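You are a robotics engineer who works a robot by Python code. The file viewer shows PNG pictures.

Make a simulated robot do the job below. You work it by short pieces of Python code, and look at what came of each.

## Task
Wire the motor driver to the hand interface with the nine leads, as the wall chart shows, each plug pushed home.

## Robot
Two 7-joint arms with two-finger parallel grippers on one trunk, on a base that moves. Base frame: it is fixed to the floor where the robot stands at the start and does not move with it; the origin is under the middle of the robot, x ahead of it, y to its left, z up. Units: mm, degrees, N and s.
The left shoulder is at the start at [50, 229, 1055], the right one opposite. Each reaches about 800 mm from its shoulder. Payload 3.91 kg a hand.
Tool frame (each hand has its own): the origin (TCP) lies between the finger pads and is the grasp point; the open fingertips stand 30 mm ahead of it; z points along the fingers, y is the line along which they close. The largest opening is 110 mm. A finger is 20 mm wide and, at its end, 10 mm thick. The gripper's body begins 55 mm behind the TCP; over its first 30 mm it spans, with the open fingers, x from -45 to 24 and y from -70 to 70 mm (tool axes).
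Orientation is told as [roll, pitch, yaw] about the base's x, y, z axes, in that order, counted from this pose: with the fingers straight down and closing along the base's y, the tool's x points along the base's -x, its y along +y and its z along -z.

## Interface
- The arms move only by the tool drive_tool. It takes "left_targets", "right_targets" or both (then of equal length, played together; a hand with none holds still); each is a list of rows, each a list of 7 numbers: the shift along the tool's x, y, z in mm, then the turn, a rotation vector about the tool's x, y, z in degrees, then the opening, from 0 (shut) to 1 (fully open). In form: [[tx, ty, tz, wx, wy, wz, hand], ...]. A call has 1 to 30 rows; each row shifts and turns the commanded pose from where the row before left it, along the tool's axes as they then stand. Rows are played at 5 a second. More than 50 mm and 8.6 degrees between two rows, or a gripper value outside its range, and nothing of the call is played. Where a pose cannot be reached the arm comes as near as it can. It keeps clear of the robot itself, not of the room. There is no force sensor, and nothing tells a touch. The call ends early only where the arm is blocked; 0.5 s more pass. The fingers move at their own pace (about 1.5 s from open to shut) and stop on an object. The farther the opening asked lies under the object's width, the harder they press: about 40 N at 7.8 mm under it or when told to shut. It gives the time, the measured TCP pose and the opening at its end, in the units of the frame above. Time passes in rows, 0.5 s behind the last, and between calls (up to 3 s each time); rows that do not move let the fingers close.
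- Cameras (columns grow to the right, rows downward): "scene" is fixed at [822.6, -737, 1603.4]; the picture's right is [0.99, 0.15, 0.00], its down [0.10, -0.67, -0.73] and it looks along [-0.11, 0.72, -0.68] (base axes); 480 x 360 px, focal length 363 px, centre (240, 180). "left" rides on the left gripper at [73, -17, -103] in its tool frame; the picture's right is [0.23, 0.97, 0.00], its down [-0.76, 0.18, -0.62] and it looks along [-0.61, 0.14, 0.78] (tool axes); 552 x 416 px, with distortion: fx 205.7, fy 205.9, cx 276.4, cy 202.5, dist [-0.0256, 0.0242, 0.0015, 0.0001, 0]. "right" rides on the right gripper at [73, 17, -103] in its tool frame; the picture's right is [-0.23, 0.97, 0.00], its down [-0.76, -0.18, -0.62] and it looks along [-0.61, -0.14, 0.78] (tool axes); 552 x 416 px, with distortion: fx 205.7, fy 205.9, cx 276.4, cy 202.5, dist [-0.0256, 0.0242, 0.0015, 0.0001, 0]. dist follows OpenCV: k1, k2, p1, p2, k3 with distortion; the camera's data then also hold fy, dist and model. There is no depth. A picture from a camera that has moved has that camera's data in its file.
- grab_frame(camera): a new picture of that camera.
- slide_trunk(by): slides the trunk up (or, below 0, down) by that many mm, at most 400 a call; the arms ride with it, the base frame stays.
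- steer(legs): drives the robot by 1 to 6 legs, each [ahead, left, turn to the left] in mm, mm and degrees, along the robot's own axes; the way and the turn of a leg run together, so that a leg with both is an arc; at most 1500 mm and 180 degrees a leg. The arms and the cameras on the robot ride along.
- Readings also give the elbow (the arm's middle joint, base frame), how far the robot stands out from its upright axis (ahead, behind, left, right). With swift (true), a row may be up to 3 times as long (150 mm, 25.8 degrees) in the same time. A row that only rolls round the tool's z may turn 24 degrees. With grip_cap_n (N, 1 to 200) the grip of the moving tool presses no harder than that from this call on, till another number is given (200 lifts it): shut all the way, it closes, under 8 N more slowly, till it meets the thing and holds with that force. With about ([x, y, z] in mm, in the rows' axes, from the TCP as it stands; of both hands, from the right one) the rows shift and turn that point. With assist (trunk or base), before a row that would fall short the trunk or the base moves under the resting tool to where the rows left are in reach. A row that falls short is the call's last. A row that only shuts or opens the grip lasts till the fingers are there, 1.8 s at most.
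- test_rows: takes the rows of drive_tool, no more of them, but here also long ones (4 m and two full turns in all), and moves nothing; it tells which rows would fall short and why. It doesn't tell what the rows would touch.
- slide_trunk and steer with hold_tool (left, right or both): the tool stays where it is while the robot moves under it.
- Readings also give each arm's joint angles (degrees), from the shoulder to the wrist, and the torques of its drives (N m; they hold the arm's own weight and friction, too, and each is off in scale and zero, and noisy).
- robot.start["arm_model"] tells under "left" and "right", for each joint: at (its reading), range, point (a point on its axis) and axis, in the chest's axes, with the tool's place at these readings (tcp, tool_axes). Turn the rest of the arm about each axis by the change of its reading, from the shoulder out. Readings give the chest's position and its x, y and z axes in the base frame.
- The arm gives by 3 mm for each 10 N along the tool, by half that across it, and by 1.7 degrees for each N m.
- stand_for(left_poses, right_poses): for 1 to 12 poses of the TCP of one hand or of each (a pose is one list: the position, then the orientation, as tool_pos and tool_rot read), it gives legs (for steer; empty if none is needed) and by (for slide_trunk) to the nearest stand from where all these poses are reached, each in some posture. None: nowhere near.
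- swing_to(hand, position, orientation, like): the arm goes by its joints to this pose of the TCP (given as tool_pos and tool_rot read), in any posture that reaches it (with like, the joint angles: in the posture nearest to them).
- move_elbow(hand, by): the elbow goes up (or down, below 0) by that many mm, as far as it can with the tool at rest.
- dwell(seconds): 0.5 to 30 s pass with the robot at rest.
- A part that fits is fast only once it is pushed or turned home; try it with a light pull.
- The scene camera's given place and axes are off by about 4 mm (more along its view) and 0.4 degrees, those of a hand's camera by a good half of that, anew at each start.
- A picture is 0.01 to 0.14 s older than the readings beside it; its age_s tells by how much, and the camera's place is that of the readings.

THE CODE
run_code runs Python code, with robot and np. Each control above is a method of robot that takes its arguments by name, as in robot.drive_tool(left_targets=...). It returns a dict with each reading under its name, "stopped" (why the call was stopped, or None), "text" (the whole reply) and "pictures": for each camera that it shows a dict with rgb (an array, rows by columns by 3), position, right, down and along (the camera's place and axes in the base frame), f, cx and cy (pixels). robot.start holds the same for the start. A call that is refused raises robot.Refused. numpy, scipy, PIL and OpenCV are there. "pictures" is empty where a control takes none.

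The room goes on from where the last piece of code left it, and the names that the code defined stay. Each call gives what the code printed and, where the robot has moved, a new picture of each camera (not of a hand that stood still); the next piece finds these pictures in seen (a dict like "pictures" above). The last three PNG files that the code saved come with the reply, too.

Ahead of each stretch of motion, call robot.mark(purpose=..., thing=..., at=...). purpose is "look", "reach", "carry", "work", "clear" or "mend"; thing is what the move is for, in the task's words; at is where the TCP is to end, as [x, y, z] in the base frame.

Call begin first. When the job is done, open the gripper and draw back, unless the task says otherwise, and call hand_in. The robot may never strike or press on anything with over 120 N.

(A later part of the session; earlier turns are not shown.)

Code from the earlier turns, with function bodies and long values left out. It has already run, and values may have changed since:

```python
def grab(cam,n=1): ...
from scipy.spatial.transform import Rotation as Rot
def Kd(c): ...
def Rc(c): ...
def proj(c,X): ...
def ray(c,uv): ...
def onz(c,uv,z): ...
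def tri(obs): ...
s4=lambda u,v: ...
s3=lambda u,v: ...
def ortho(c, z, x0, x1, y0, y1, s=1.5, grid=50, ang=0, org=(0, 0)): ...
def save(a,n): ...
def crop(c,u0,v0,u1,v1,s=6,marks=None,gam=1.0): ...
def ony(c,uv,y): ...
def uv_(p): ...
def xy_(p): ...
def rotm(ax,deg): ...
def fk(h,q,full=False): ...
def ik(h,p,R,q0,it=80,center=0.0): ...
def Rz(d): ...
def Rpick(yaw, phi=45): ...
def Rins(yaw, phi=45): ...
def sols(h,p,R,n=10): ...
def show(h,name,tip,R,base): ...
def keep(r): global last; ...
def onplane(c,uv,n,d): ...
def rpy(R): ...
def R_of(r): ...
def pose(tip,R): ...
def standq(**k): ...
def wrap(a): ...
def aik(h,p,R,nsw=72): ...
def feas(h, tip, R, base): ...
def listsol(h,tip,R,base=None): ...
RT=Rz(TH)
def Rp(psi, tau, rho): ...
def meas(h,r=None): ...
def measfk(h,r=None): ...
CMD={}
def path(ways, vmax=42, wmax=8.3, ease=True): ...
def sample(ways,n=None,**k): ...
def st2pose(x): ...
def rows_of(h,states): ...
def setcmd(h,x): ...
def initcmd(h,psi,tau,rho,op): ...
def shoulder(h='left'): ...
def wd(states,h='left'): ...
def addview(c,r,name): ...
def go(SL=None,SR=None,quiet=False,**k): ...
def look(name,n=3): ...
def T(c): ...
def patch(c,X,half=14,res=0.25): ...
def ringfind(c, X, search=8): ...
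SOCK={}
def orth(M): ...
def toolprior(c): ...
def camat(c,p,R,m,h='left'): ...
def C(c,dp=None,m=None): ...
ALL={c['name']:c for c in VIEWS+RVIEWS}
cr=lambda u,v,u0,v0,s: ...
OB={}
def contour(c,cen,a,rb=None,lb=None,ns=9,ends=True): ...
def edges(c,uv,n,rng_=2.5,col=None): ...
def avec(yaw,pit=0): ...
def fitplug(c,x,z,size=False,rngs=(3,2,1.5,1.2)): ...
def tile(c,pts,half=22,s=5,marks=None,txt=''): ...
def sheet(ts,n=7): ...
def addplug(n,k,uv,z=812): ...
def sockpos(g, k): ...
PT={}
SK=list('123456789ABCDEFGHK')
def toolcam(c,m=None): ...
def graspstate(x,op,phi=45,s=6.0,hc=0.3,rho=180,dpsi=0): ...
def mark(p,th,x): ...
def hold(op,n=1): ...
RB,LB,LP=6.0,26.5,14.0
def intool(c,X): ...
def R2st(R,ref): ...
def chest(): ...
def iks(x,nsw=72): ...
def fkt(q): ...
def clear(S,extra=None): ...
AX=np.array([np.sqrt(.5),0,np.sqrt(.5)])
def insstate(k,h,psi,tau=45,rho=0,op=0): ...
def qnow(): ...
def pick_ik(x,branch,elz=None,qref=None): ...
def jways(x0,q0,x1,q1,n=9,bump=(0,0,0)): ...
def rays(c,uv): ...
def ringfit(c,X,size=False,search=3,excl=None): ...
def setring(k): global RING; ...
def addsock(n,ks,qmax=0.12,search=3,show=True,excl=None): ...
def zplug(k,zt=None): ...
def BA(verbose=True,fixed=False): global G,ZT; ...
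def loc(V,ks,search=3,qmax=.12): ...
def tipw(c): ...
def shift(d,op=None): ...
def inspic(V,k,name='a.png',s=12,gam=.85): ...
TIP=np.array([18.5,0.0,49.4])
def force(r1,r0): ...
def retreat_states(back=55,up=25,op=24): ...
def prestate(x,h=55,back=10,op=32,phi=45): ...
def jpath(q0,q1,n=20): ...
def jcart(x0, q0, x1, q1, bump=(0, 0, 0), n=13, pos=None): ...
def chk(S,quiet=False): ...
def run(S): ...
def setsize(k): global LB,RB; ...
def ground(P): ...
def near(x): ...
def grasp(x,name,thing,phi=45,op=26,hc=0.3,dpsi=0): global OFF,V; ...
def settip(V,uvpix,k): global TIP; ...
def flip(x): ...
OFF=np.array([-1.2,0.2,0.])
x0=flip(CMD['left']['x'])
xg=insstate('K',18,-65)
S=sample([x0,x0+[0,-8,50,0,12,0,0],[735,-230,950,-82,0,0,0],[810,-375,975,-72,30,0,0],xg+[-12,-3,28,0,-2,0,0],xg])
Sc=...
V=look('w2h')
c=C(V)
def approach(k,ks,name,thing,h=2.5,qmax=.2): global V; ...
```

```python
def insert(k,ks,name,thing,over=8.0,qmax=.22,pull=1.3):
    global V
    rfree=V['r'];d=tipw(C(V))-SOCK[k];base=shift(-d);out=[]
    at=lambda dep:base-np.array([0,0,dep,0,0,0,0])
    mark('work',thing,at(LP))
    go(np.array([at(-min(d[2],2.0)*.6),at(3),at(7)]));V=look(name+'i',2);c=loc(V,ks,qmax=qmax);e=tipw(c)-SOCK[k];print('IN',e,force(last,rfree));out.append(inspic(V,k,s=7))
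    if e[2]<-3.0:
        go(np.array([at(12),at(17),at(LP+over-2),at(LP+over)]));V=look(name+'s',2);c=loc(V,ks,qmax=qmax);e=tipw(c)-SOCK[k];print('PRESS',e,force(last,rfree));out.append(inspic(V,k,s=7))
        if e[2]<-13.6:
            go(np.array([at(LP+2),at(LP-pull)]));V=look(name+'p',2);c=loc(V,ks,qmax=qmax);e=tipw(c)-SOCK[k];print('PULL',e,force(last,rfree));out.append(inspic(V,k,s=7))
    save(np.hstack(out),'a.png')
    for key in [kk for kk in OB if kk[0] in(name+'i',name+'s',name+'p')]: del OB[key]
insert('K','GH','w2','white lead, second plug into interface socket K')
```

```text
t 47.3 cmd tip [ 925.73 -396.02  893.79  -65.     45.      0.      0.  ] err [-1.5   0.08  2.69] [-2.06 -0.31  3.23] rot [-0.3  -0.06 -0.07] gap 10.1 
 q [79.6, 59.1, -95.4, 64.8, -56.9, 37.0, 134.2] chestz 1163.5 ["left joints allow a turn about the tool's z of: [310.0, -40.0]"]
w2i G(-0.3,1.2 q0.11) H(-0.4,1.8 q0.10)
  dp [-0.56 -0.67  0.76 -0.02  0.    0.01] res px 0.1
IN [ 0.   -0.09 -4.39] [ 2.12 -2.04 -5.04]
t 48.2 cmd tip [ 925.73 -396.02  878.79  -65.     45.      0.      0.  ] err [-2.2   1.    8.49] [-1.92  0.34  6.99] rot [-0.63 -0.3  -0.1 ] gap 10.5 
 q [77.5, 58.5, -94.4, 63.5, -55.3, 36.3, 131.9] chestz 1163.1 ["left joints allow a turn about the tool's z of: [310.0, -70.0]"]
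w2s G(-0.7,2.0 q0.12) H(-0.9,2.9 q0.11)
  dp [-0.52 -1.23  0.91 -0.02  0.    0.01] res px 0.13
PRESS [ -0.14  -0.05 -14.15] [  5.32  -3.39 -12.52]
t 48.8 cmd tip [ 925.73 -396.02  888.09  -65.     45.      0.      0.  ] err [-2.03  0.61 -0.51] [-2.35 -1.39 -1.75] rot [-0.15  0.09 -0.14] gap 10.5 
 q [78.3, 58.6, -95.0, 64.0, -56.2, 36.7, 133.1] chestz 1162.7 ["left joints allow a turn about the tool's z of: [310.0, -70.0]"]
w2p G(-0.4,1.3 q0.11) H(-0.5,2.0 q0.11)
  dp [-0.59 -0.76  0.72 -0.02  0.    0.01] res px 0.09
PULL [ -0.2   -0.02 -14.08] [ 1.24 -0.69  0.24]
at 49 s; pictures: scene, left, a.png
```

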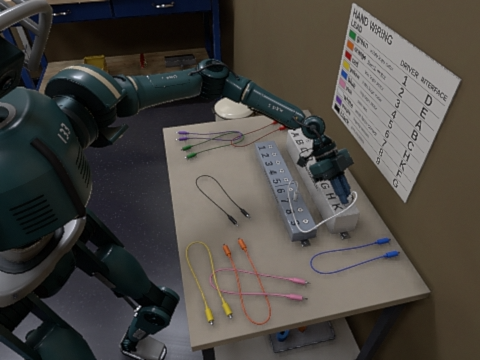

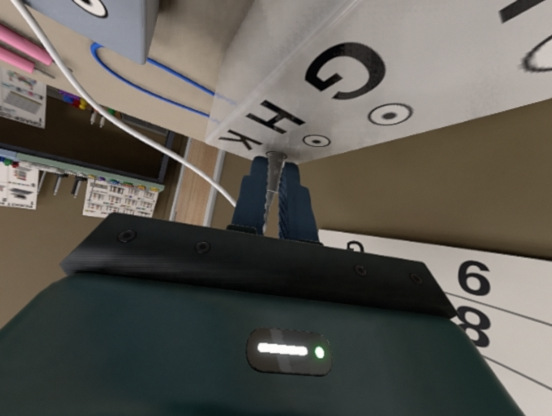

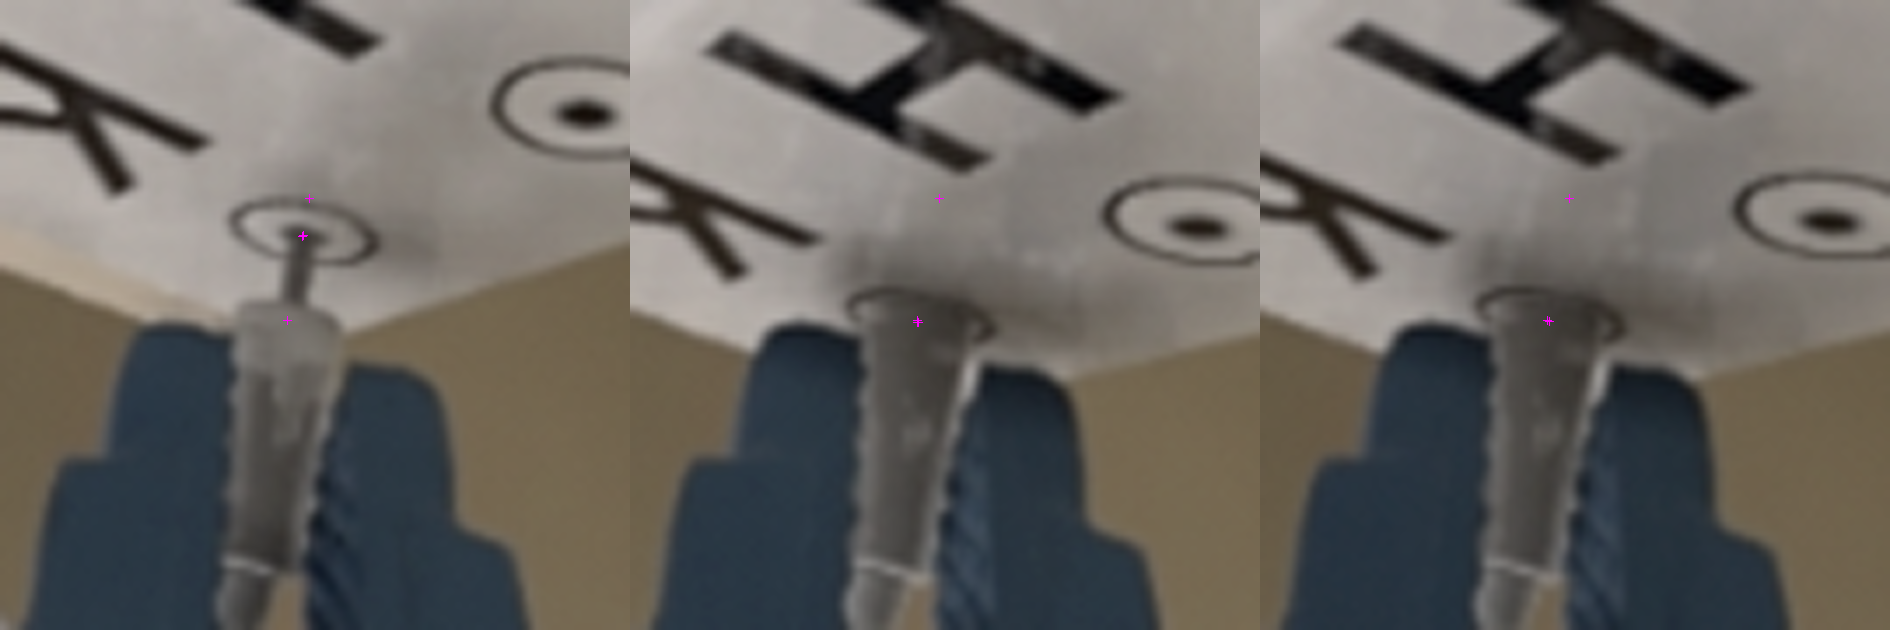

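```python
def release(name,thing,back=55,up=25,op=24,side=(0,0,0)):
    global V,Sc
    A,B=retreat_states(back,up,op);B[1:,:3]+=np.array(side)*np.linspace(0,1,len(B))[1:,None];S=np.vstack([A,B])
    mark('clear',thing,S[-1]);go(S);V=look(name,1);ALL[name]=V
    Sc=grab('scene',2);save(crop(Sc,170,110,410,330,6),'b.png');save(crop(V,120,0,440,240,4),'a.png')
release('w2r','white lead, second plug',55,35)
xp=prestate([*PT['p0'],-25],h=65)
for br in(-1,1):
    qp=pick_ik(xp,br);print(qp);S=jpath(qnow(),qp,12);print(np.c_[np.round(S[:,:6]),clear(S)])
```

```text
t 50.9 cmd tip [ 909.3  -360.77  961.98  -65.     45.      0.     32.  ] err [-1.59 -0.18 -0.1 ] [-2.25 -0.93 -1.43] rot [0.09 0.04 0.1 ] gap 32.2 
 q [87.7, 68.4, -95.5, 75.0, -62.4, 43.6, 141.4] chestz 1162.9 ["left joints allow a turn about the tool's z of: [310.0, -30.0]"]
[ 75.87  39.86 -97.83 107.71  27.78 -72.71 -89.45]
[[ 900. -418.  979.  -67.   54.   14.   91.]
 [ 892. -464.  998.  -68.   63.   28.  146.]
 [ 884. -501. 1014.  -67.   70.   42.  117.]
 [ 877. -530. 1025.  -64.   76.   54.  129.]
 [ 871. -551. 1029.  -61.   79.   67.  140.]
 [ 864. -566. 1025.  -56.   80.   79.  164.]
 [ 856. -575. 1012.  -51.   79.   92.  155.]
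 [ 844. -580.  991.  -46.   75.  105.  133.]
 [ 826. -579.  964.  -42.   69.  120.  113.]
 [ 801. -573.  933.  -37.   62.  137.   99.]
 [ 770. -561.  902.  -32.   54.  157.   87.]
 [ 733. -544.  873.  -25.   45.  180.   65.]]
[  99.35   31.76 -127.67  107.71 -144.89   61.51  110.2 ]
[[ 886. -385.  938.  -67.   39.   10.   59.]
 [ 866. -405.  919.  -66.   34.   22.   42.]
 [ 847. -421.  902.  -64.   29.   36.   51.]
 [ 831. -435.  888.  -59.   26.   53.   38.]
 [ 816. -448.  877.  -50.   23.   73.   28.]
 [ 804. -460.  869.  -40.   23.   95.   41.]
 [ 793. -471.  864.  -31.   24.  115.   54.]
 [ 782. -484.  862.  -25.   27.  133.   51.]
 [ 772. -497.  862.  -21.   31.  148.   51.]
 [ 760. -512.  864.  -21.   36.  160.   53.]
 [ 748. -528.  868.  -22.   40.  171.   58.]
 [ 733. -544.  873.  -25.   45.  180.   65.]]
at 51 s; pictures: scene, left, b.png, a.png
```

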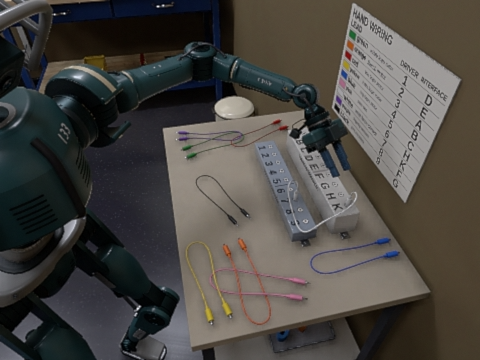

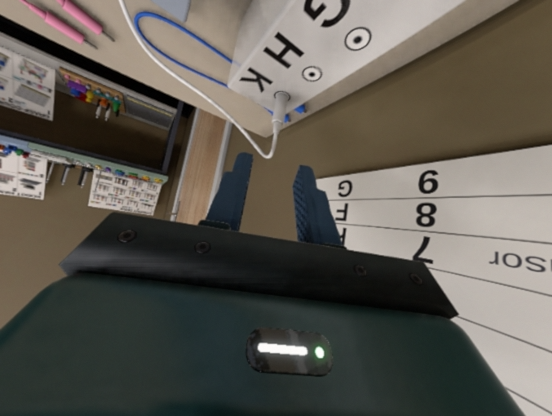

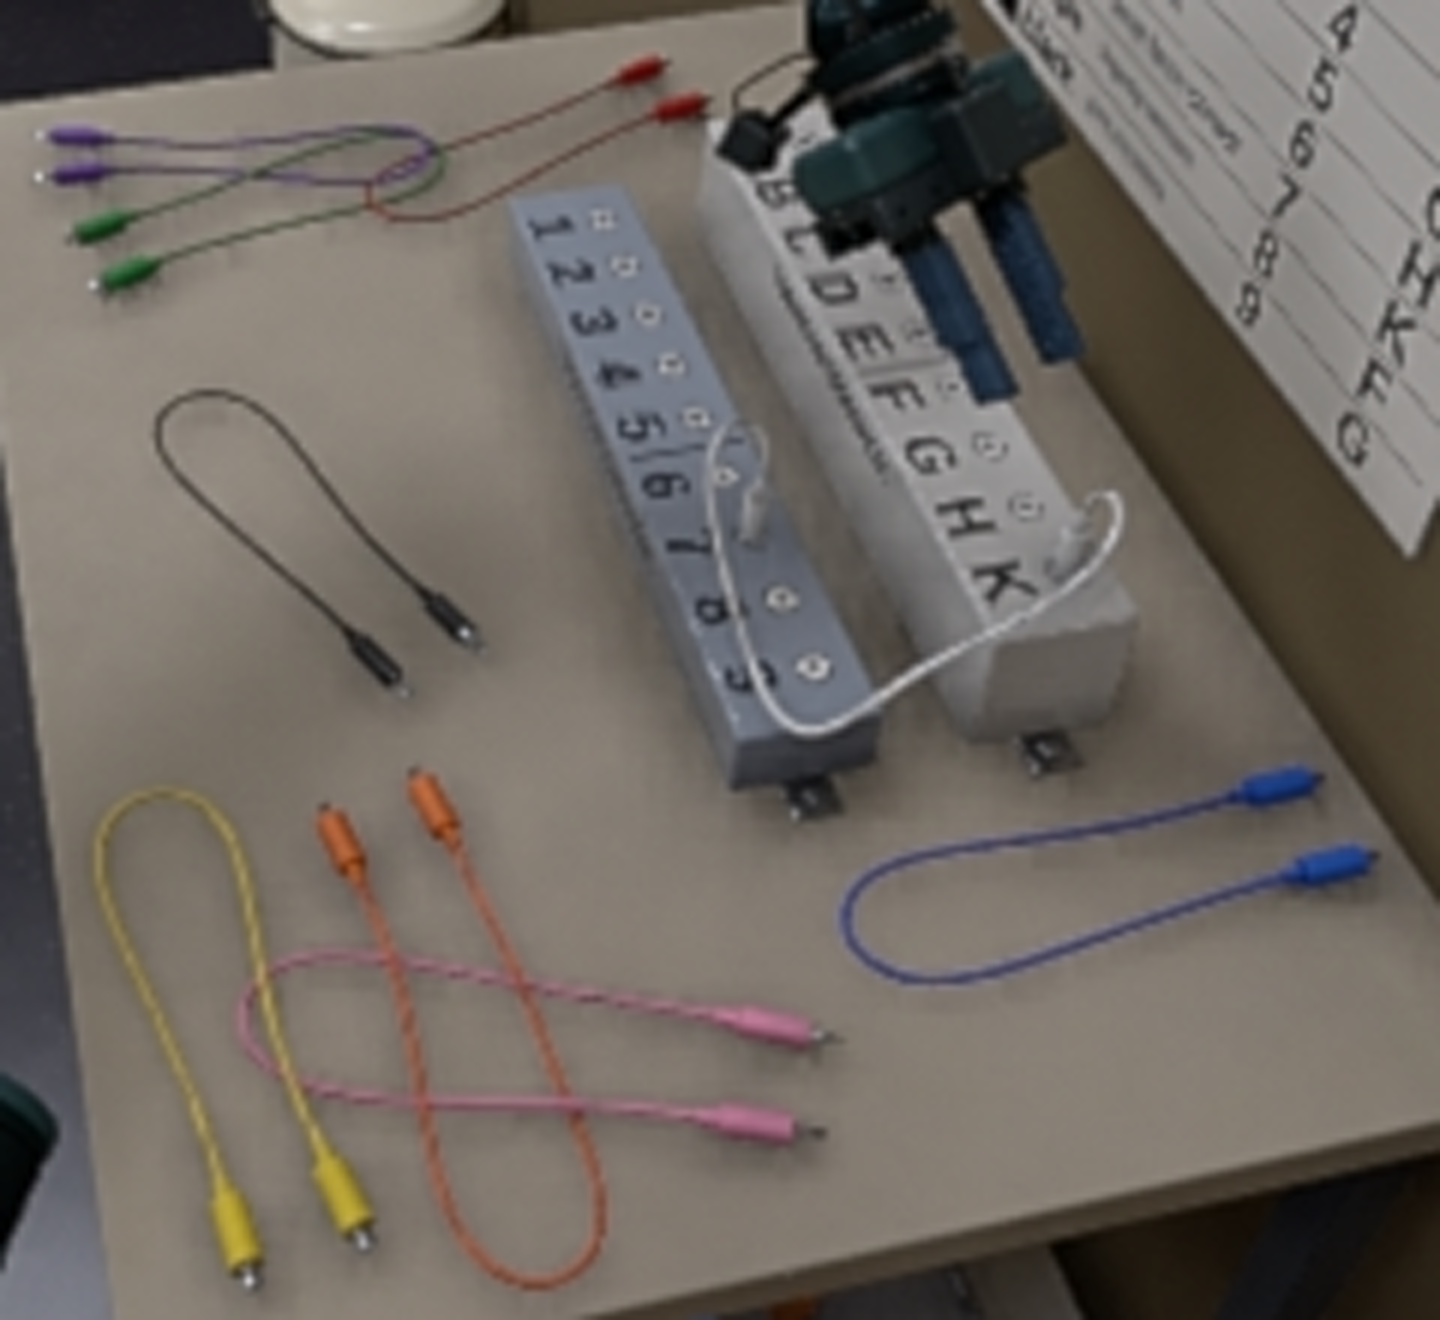

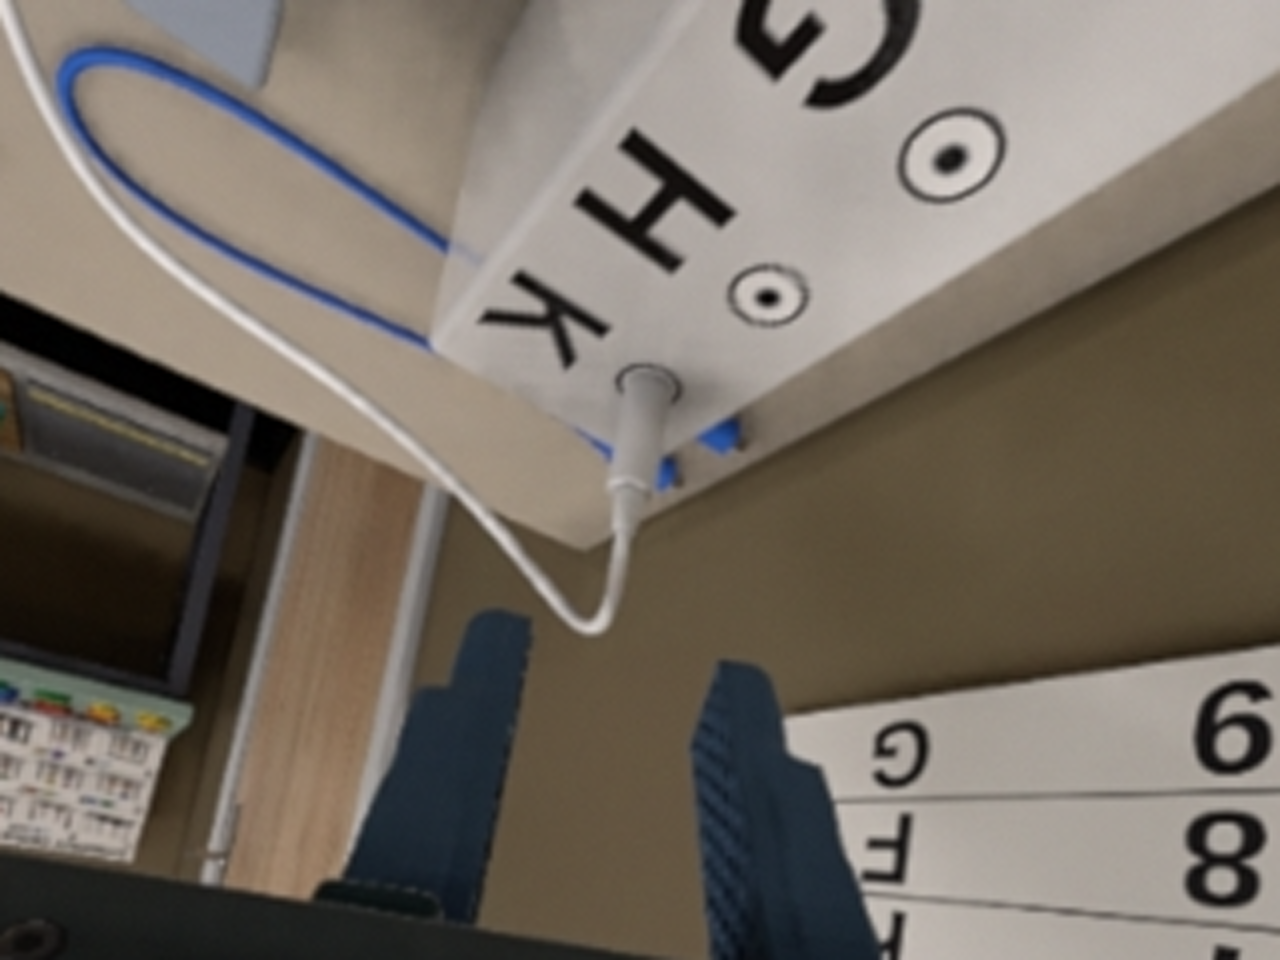

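```python
def swing(x,q,thing,purpose='reach'):
    global OFF
    p,R=st2pose(x);mark(purpose,thing,x)
    r=keep(robot.swing_to(hand='left',position=[float(a) for a in RT@p],orientation=[float(a) for a in rpy(RT@R)],like=[float(a) for a in q]))
    x=np.array(x,float);x[6]=CMD['left']['x'][6];setcmd('left',x);pm,Rm=meas('left')
    print(r['stopped'],'t',r['time'],'err',pm-p,Rot.from_matrix(Rm@R.T).as_rotvec(degrees=True),r['left_joint angles'],r['chest position'][2]);return r
def findplug(k,x,name,rngs=(4,3,2,1.2)):
    global V
    V=look(name,2);ALL[name]=V;c=C(V);setsize(k)
    x,res,g=fitplug(c,x[:3],zplug(k),False,rngs);xs,res2,g=fitplug(c,x,zplug(k),True,(1.2,1));print(x,res,'sized',xs,res2,'off',c['tp']-CMD['left']['p'])
    save(crop(V,190,80,370,250,7,contour(c,np.array([xs[0],xs[1],zplug(k)]),avec(xs[2]),*xs[3:])[0]),'a.png');return xs[:3] if abs(xs[4]-27)<1.5 else x
OFF=np.zeros(3)
xp=prestate([*PT['p0'],-25],h=60);swing(xp,pick_ik(xp,-1),'pink lead, first plug')
x=findplug('p',[*PT['p0'],-25],'p1pre')
```

```text
None t 55.8 err [ 0.57 -0.4   0.31] [ 0.  -0.   0.2] [74.7, 39.6, -97.6, 107.3, 26.6, -72.7, -89.1] 1164.8
[ 739.87 -547.68  -27.56] 0.1897037655711874 sized [ 740.13 -547.8   -27.42    5.42   26.12] 0.05887832651807423 off [-0.28 -0.08 -0.01]
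at 56 s; pictures: scene, left, a.png
```

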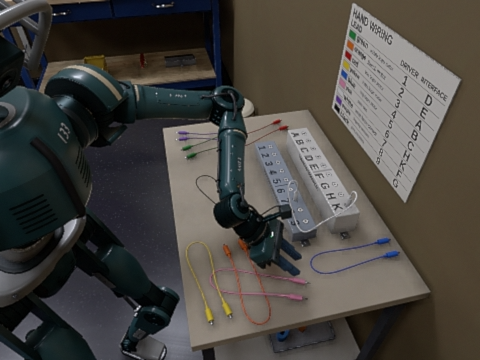

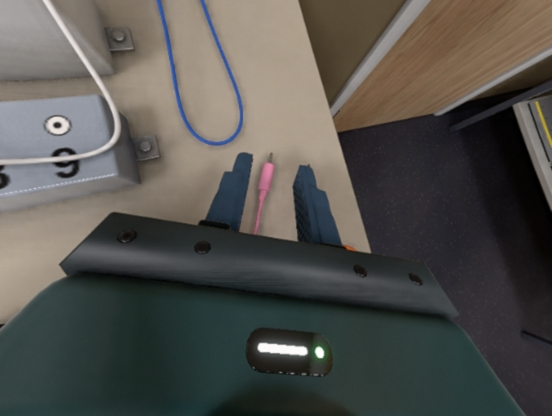

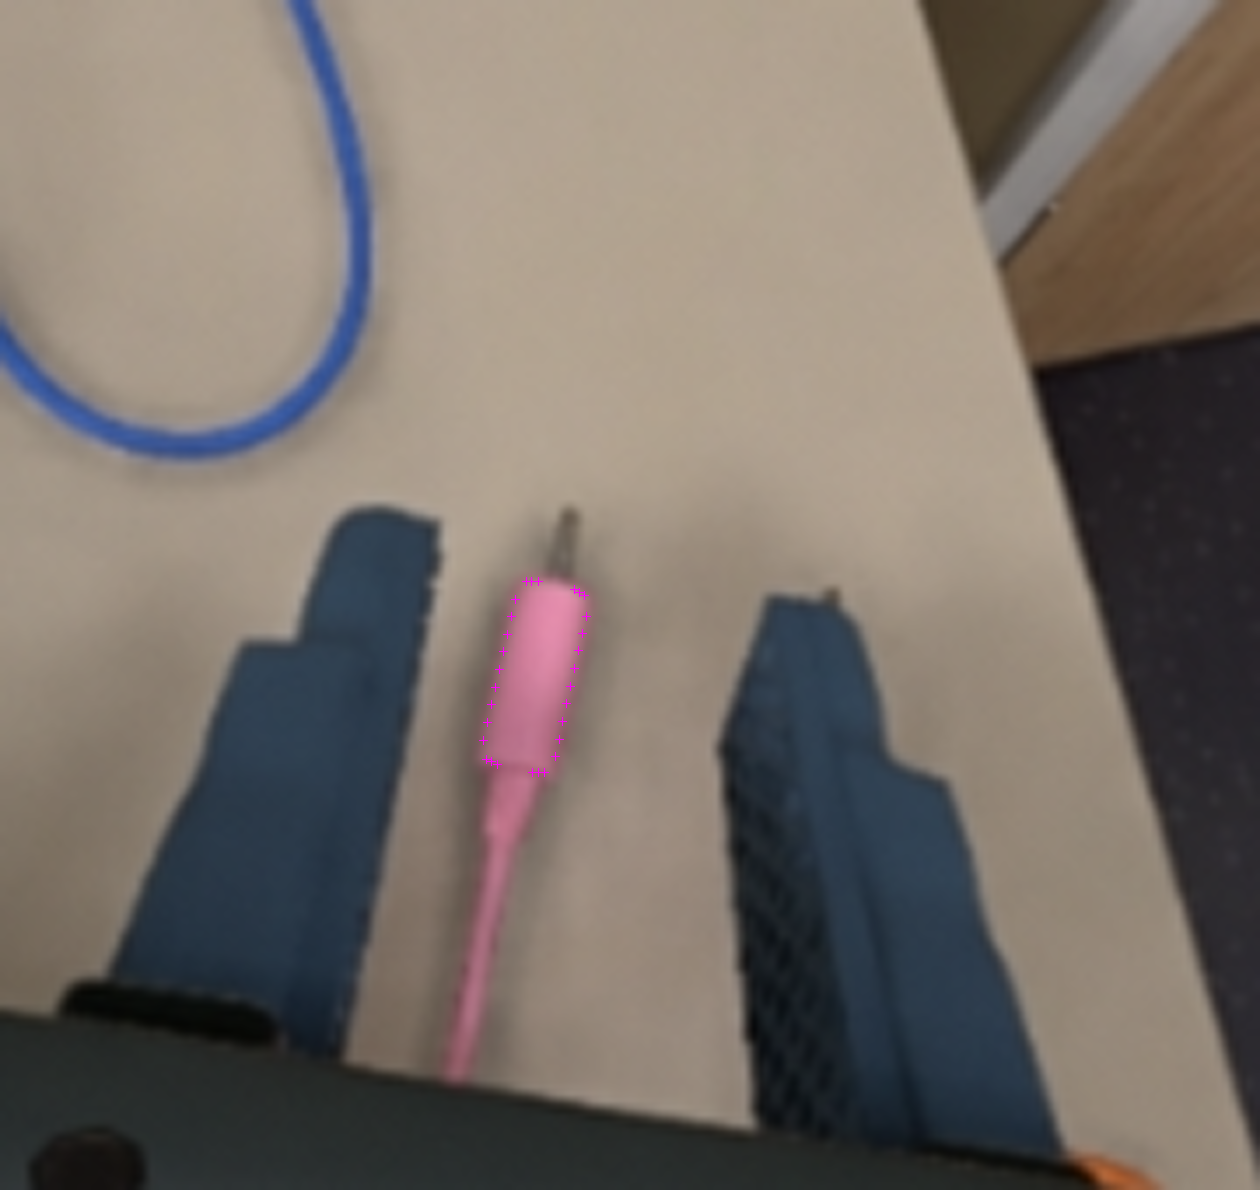

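```python
loc(V,'9');x=fitplug(C(V),x,zplug('p'),True,(1.2,))[0][:3];print(x)
grasp(x,'p1g','pink lead, first plug')
```

```text
p1pre 9(-0.1,-0.6 q0.07)
  dp [-0.03  0.39  0.23  0.01 -0.    0.01] res px 0.01
[ 740.13 -547.54  -27.36]
5 rows; every row is in reach
t 57.5 cmd tip [ 741.39 -548.34  808.06  -27.36   45.    180.      0.  ] err [0.03 0.6  0.33] [-0.09  0.6   0.23] rot [ 0.23 -0.01 -0.13] gap 9.8 
 q [69.0, 37.5, -100.1, 99.1, 20.4, -64.0, -88.6] chestz 1164.8 ["left joints allow a turn about the tool's z of: [120.0, -280.0]"]
off [-0.59  0.91 -0.29]
at 59 s; pictures: scene, left, a.png
```

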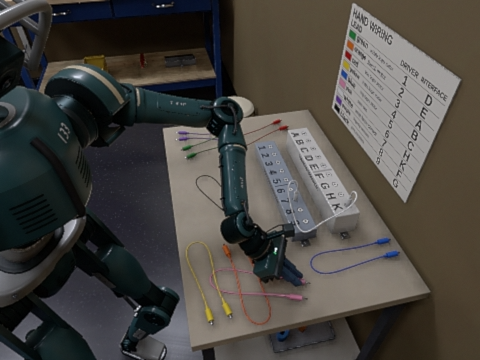

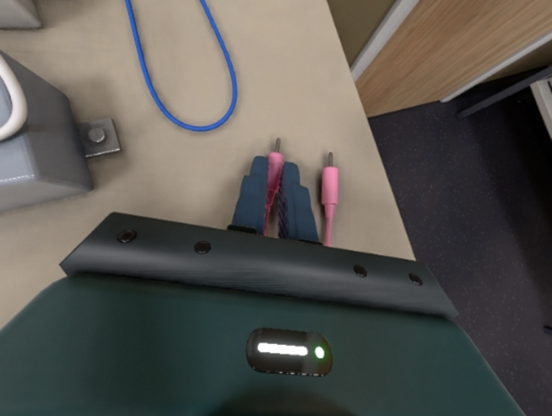

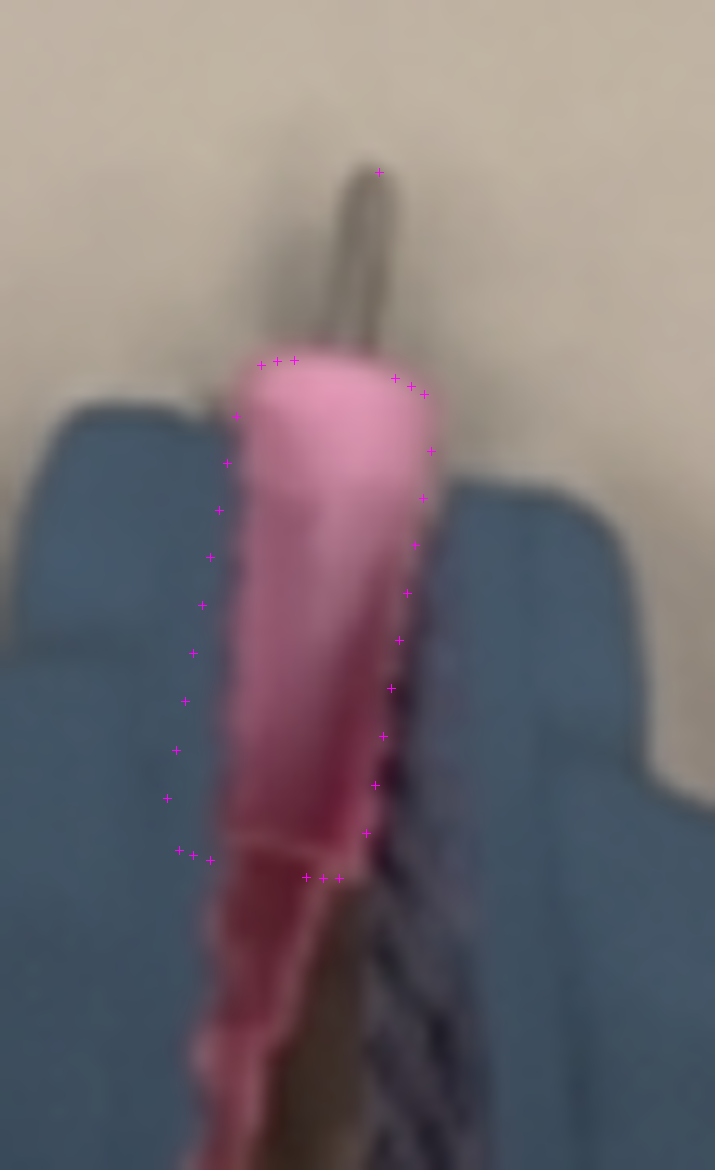

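```python
settip(V,cr(372,161,250,125,13),'p')
def hoverpics(k,ks,name,qmax=.2):
    global V,Sc
    Sc=grab('scene',2);V=look(name,1);V=look(name,3);c=loc(V,ks,qmax=qmax,search=4.5);print('tip-socket',tipw(c)-SOCK[k],'off',c['tp']-CMD['left']['p'])
    inspic(V,k);save(crop(Sc,160,110,410,335,6),'b.png')
OFF=np.array([-.4,.5,0.])
x0=CMD['left']['x'];xg=insstate('6',6,-35)
S=sample([x0,x0+[-3,5,40,0,0,-12,0],[715,-440,915,-30,45,90,0],[755,-310,925,-34,45,22,0],xg+[-8,0,25,0,0,2,0],xg]);print(clear(S,TIP))
if chk(S):
    mark('carry','pink lead, first plug to driver socket 6',xg);run(S);hoverpics('6','345689','p1h')
```

```text
TIP [18.38 -0.48 49.64]
[28, 42, 52, 61, 69, 76, 83, 88, 92, 96, 99, 99, 100, 99, 99, 99, 99, 97, 58, 53, 40, 6]
22 rows; every row is in reach
t 63.4 cmd tip [ 809.1  -270.22  873.19  -35.     45.     -0.      0.  ] err [-0.33  0.05 -0.4 ] [ 0.54  0.81 -0.42] rot [-0.06 -0.08  0.1 ] gap 10.4 
 q [38.1, 89.6, -64.4, 112.0, 43.7, -27.7, 48.5] chestz 1164.8 ["left joints allow a turn about the tool's z of: [220.0, -120.0]"]
p1h 4(-1.8,0.7 q0.07) 5(-1.8,0.9 q0.10) 6(-1.9,1.3 q0.10) 8(-1.8,1.9 q0.07) 9(-2.0,2.5 q0.06)
  dp [ 0.87 -0.72  0.57 -0.02 -0.01 -0.  ] res px 0.05
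tip-socket [ 0.63 -0.74  6.33] off [ 0.13 -0.21  0.28]
at 63 s; pictures: scene, left, a.png, b.png
```

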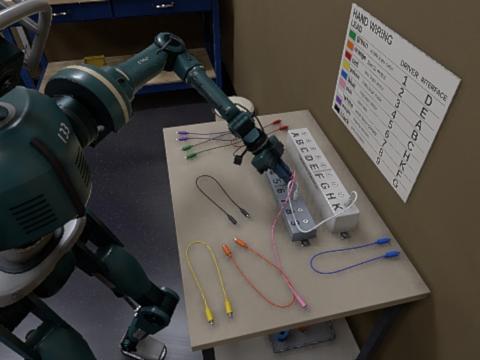

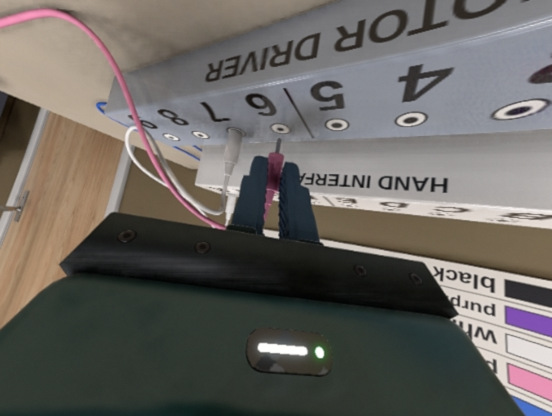

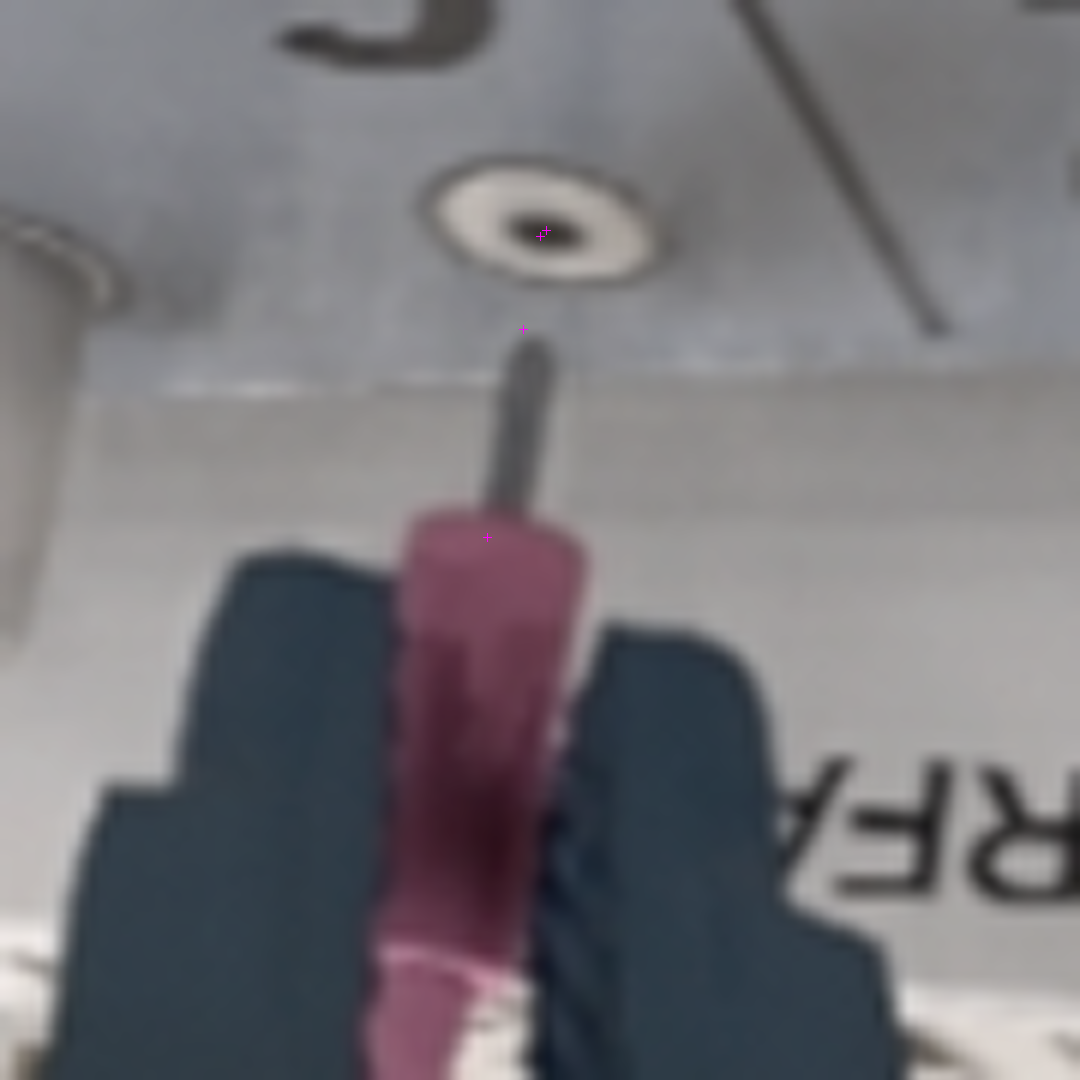

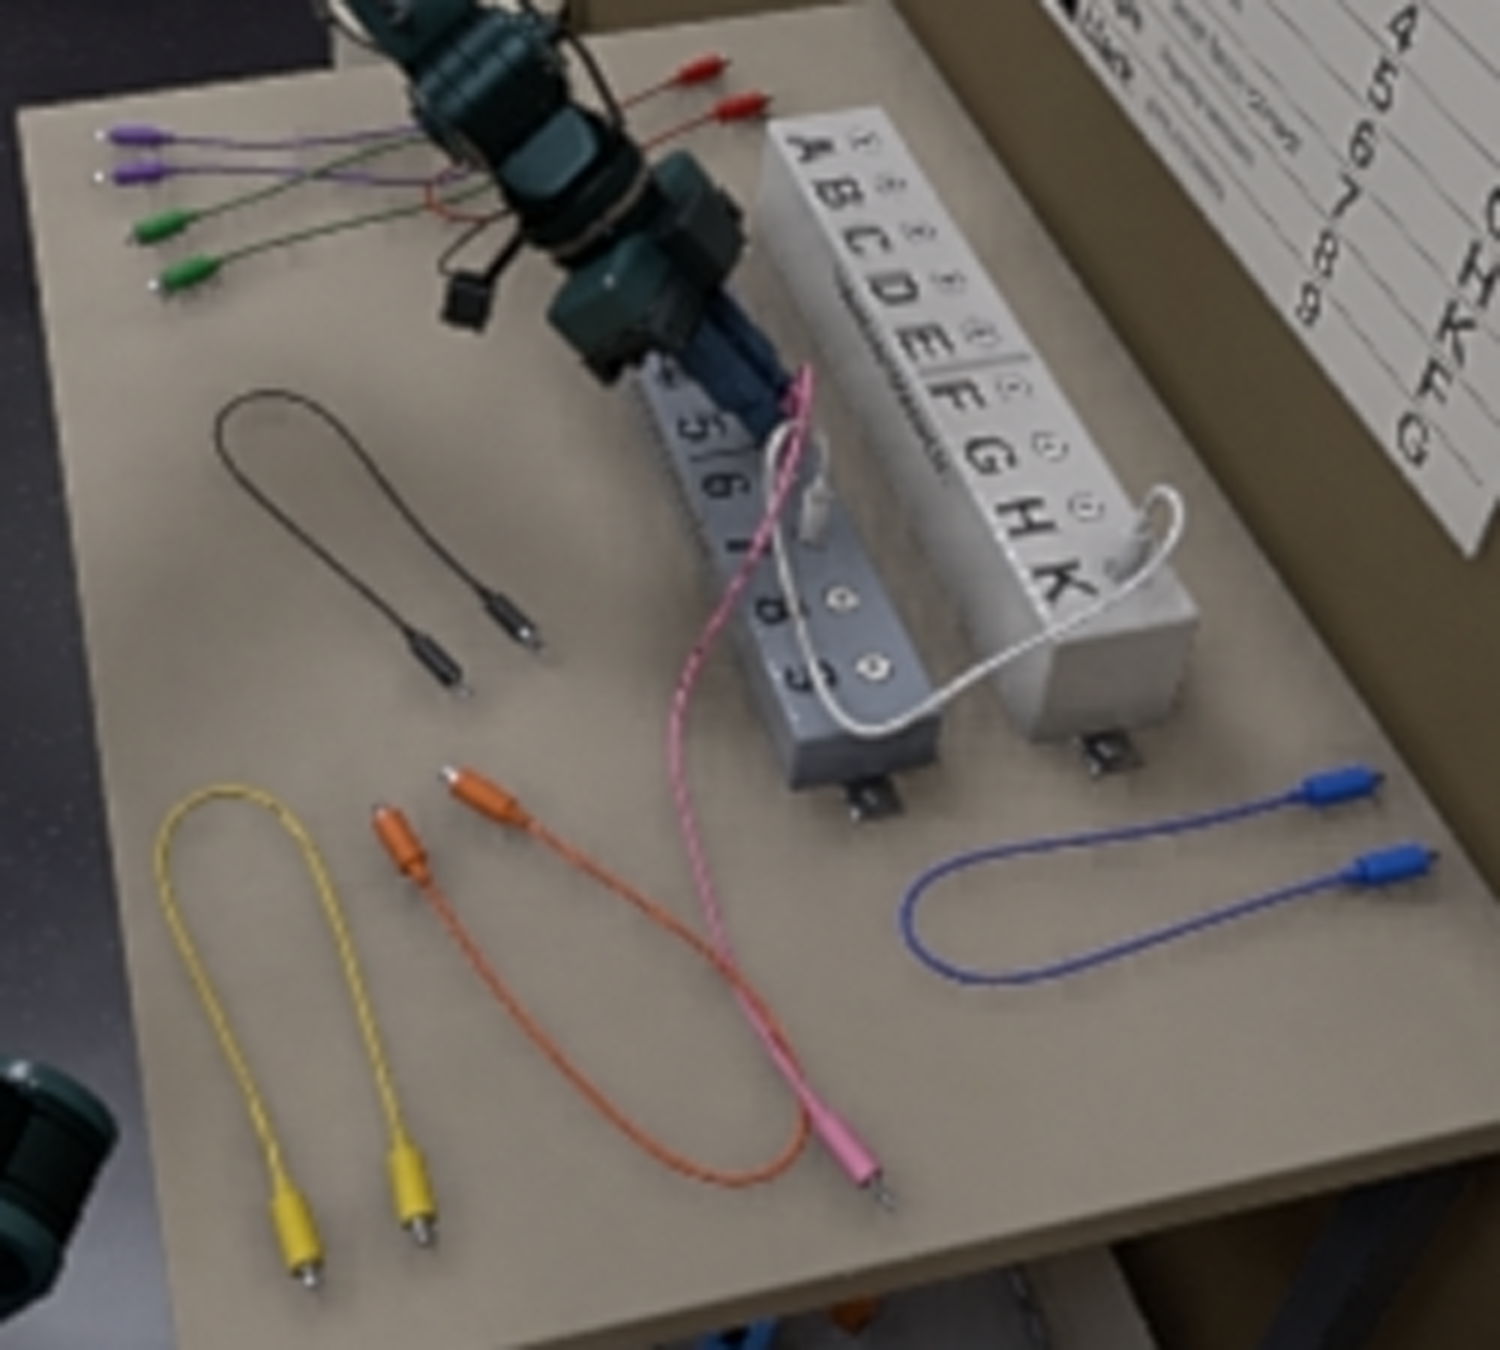

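```python
NN=np.array([np.sqrt(.5),0,-np.sqrt(.5)])
def retip(u,v):
    global TIP
    tc=toolcam(V);TIP=onplane(tc,cr(u,v,235,110,12),NN,NN@TIP);print('TIP',TIP,'perp',NN@TIP,'along',AX@TIP)
retip(533,333);print(tipw(C(V))-SOCK['6'])
insert('6','34589','p1','pink lead, first plug into driver socket 6')
```

```text
TIP [18.28  0.17 49.54] perp -22.10472966781824 along 47.95451010096386
[ 1.01 -0.2   6.47]
t 64.5 cmd tip [ 808.09 -270.02  859.72  -35.     45.     -0.      0.  ] err [-0.14  0.5   2.97] [-0.81  0.29  1.97] rot [-0.11 -0.16 -0.  ] gap 10.4 
 q [37.0, 88.8, -65.1, 111.4, 40.4, -26.6, 51.1] chestz 1164.8 ["left joints allow a turn about the tool's z of: [220.0, -120.0]"]
p1i 4(-0.4,0.3 q0.08) 5(-0.4,0.3 q0.11) 8(-0.7,0.8 q0.06) 9(-0.7,0.8 q0.06)
  dp [ 0.29 -0.31  0.1  -0.03 -0.    0.01] res px 0.06
IN [-0.42  0.01 -4.65] [ 1.77 -1.54 -4.58]
t 65.6 cmd tip [ 808.09 -270.02  844.72  -35.     45.     -0.      0.  ] err [0.12 0.61 7.37] [-0.08  0.14  8.04] rot [-0.4  -0.82 -0.06] gap 10.4 
 q [35.8, 87.9, -65.5, 110.4, 35.9, -25.2, 54.5] chestz 1164.3 ["left joints allow a turn about the tool's z of: [220.0, -120.0]"]
p1s 4(-1.2,0.4 q0.08) 5(-1.3,0.8 q0.11) 8(-1.4,2.7 q0.07) 9(-1.5,3.5 q0.06)
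  dp [-0.38 -0.43  0.67 -0.03  0.   -0.03] res px 0.11
PRESS [ -0.15  -0.   -14.05] [  4.48  -3.06 -14.95]
t 66.2 cmd tip [ 808.09 -270.02  854.02  -35.     45.     -0.      0.  ] err [-0.31  0.35 -2.73] [ 0.39 -0.56 -1.25] rot [-0. -0.  0.] gap 10.4 
 q [36.2, 88.0, -65.3, 110.6, 38.6, -26.0, 52.3] chestz 1164.3 ["left joints allow a turn about the tool's z of: [220.0, -120.0]"]
p1p 4(-1.7,0.1 q0.08) 5(-1.9,0.6 q0.11) 8(-2.3,2.9 q0.07) 9(-2.4,3.8 q0.06)
  dp [ 0.05 -0.17  0.79 -0.06 -0.   -0.01] res px 0.1
PULL [ -0.3    0.08 -13.95] [-1.95  1.47  4.38]
at 66 s; pictures: scene, left, a.png
```

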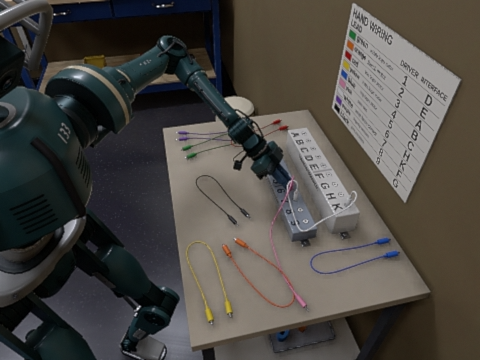

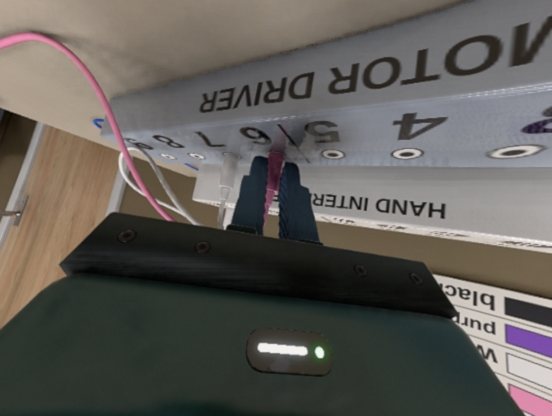

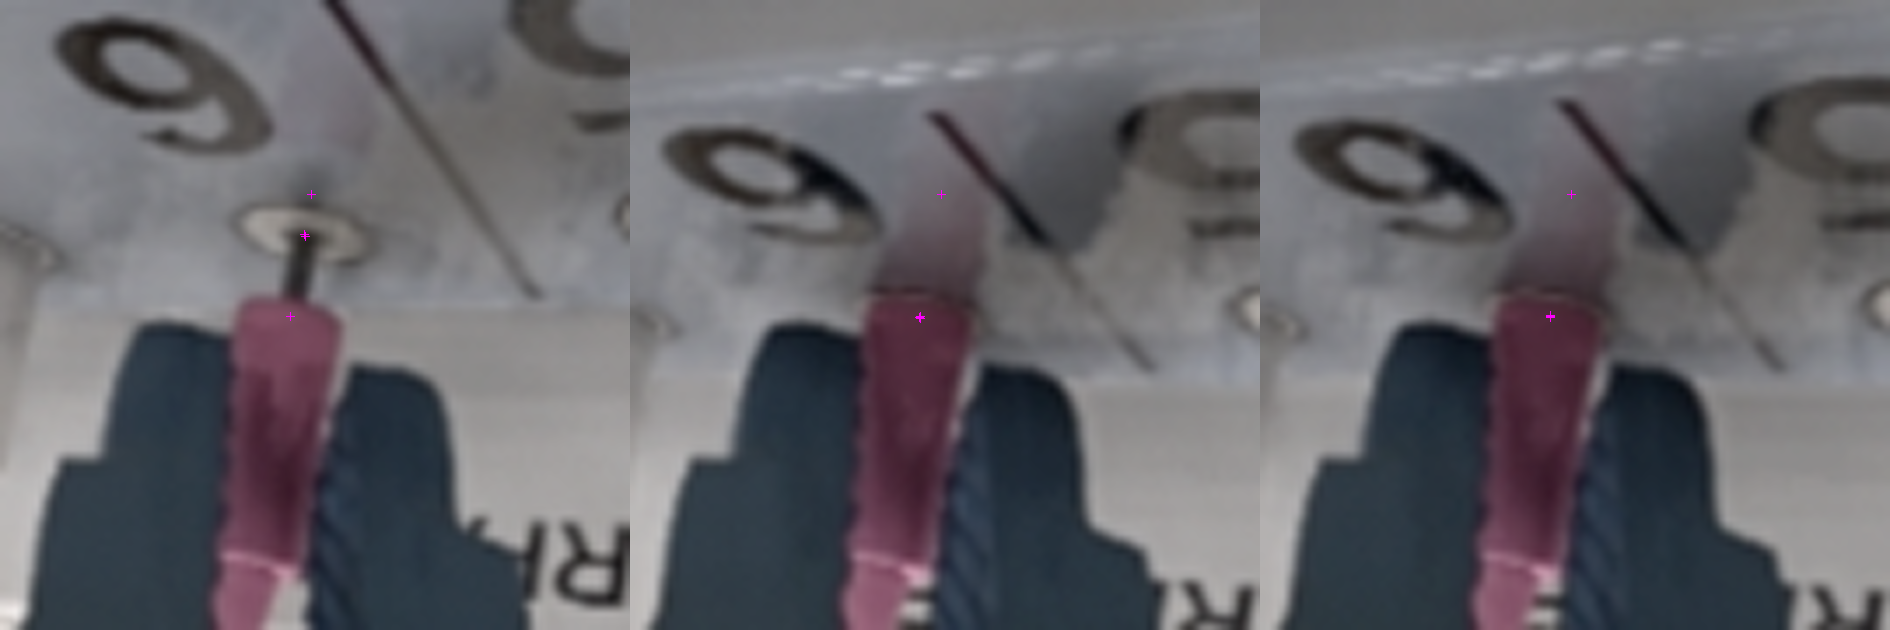

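```python
release('p1r','pink lead, first plug',55,30)
Sc=grab('scene',8);save(crop(Sc,215,225,325,320,14),'a.png');cs=C(Sc)
setsize('p');X=onz(cs,cr(848,1150,160,110,6),807);x,res,g=fitplug(cs,[X[0],X[1],-75],zplug('p'),False,(1.5,1));print(x,res)
xp=prestate(x,h=60);o=iks(xp,36);print(np.round(o).astype(int))
```

```text
t 68.1 cmd tip [ 776.23 -247.71  922.91  -35.     45.     -0.     32.  ] err [ 0.33 -1.14  0.18] [-0.1  -0.52  0.38] rot [ 0.06 -0.04  0.17] gap 34.5 
 q [41.6, 101.5, -65.2, 122.4, 50.2, -27.5, 47.3] chestz 1163.9 ["left joints allow a turn about the tool's z of: [360.0, -130.0]"]
[ 725.6  -597.7   -71.69] 0.3829479206635097
[[  31   27  -30   97 -135   66   -7  210  362 -231   29]
 [  36   33  -39   97 -131   60   -1  219  389 -206   33]
 [  43   39  -50   97 -128   54    5  230  410 -177   36]
 [  51   43  -62   97 -125   48   11  241  426 -145   39]
 [  60   45  -75   97 -123   42   17  253  436 -111   41]
 [  71   46  -90   97 -122   35   23  266  440  -75   42]
 [  81   46 -104   97 -122   29   31  278  437  -40   42]
 [  91   43 -117   97 -124   22   40  289  427   -5   30]
 [  99   39 -130   97 -130   16   54  300  411   28   17]
 [ 106   34 -140   97 -148   11   78  310  390   57    7]
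 [  51   43  -62   97   55  -48 -169  241  426 -145    3]
 [  60   45  -75   97   57  -42 -163  253  436 -111    9]
 [  71   46  -90   97   58  -35 -157  266  440  -75   15]
 [  81   46 -104   97   58  -29 -149  278  437  -40   23]
 [  91   43 -117   97   56  -22 -140  289  427   -5   30]
 [  99   39 -130   97   50  -16 -126  300  411   28   17]
 [ 106   34 -140   97   32  -11 -102  310  390   57    7]]
at 68 s; pictures: scene, left, b.png, a.png
```

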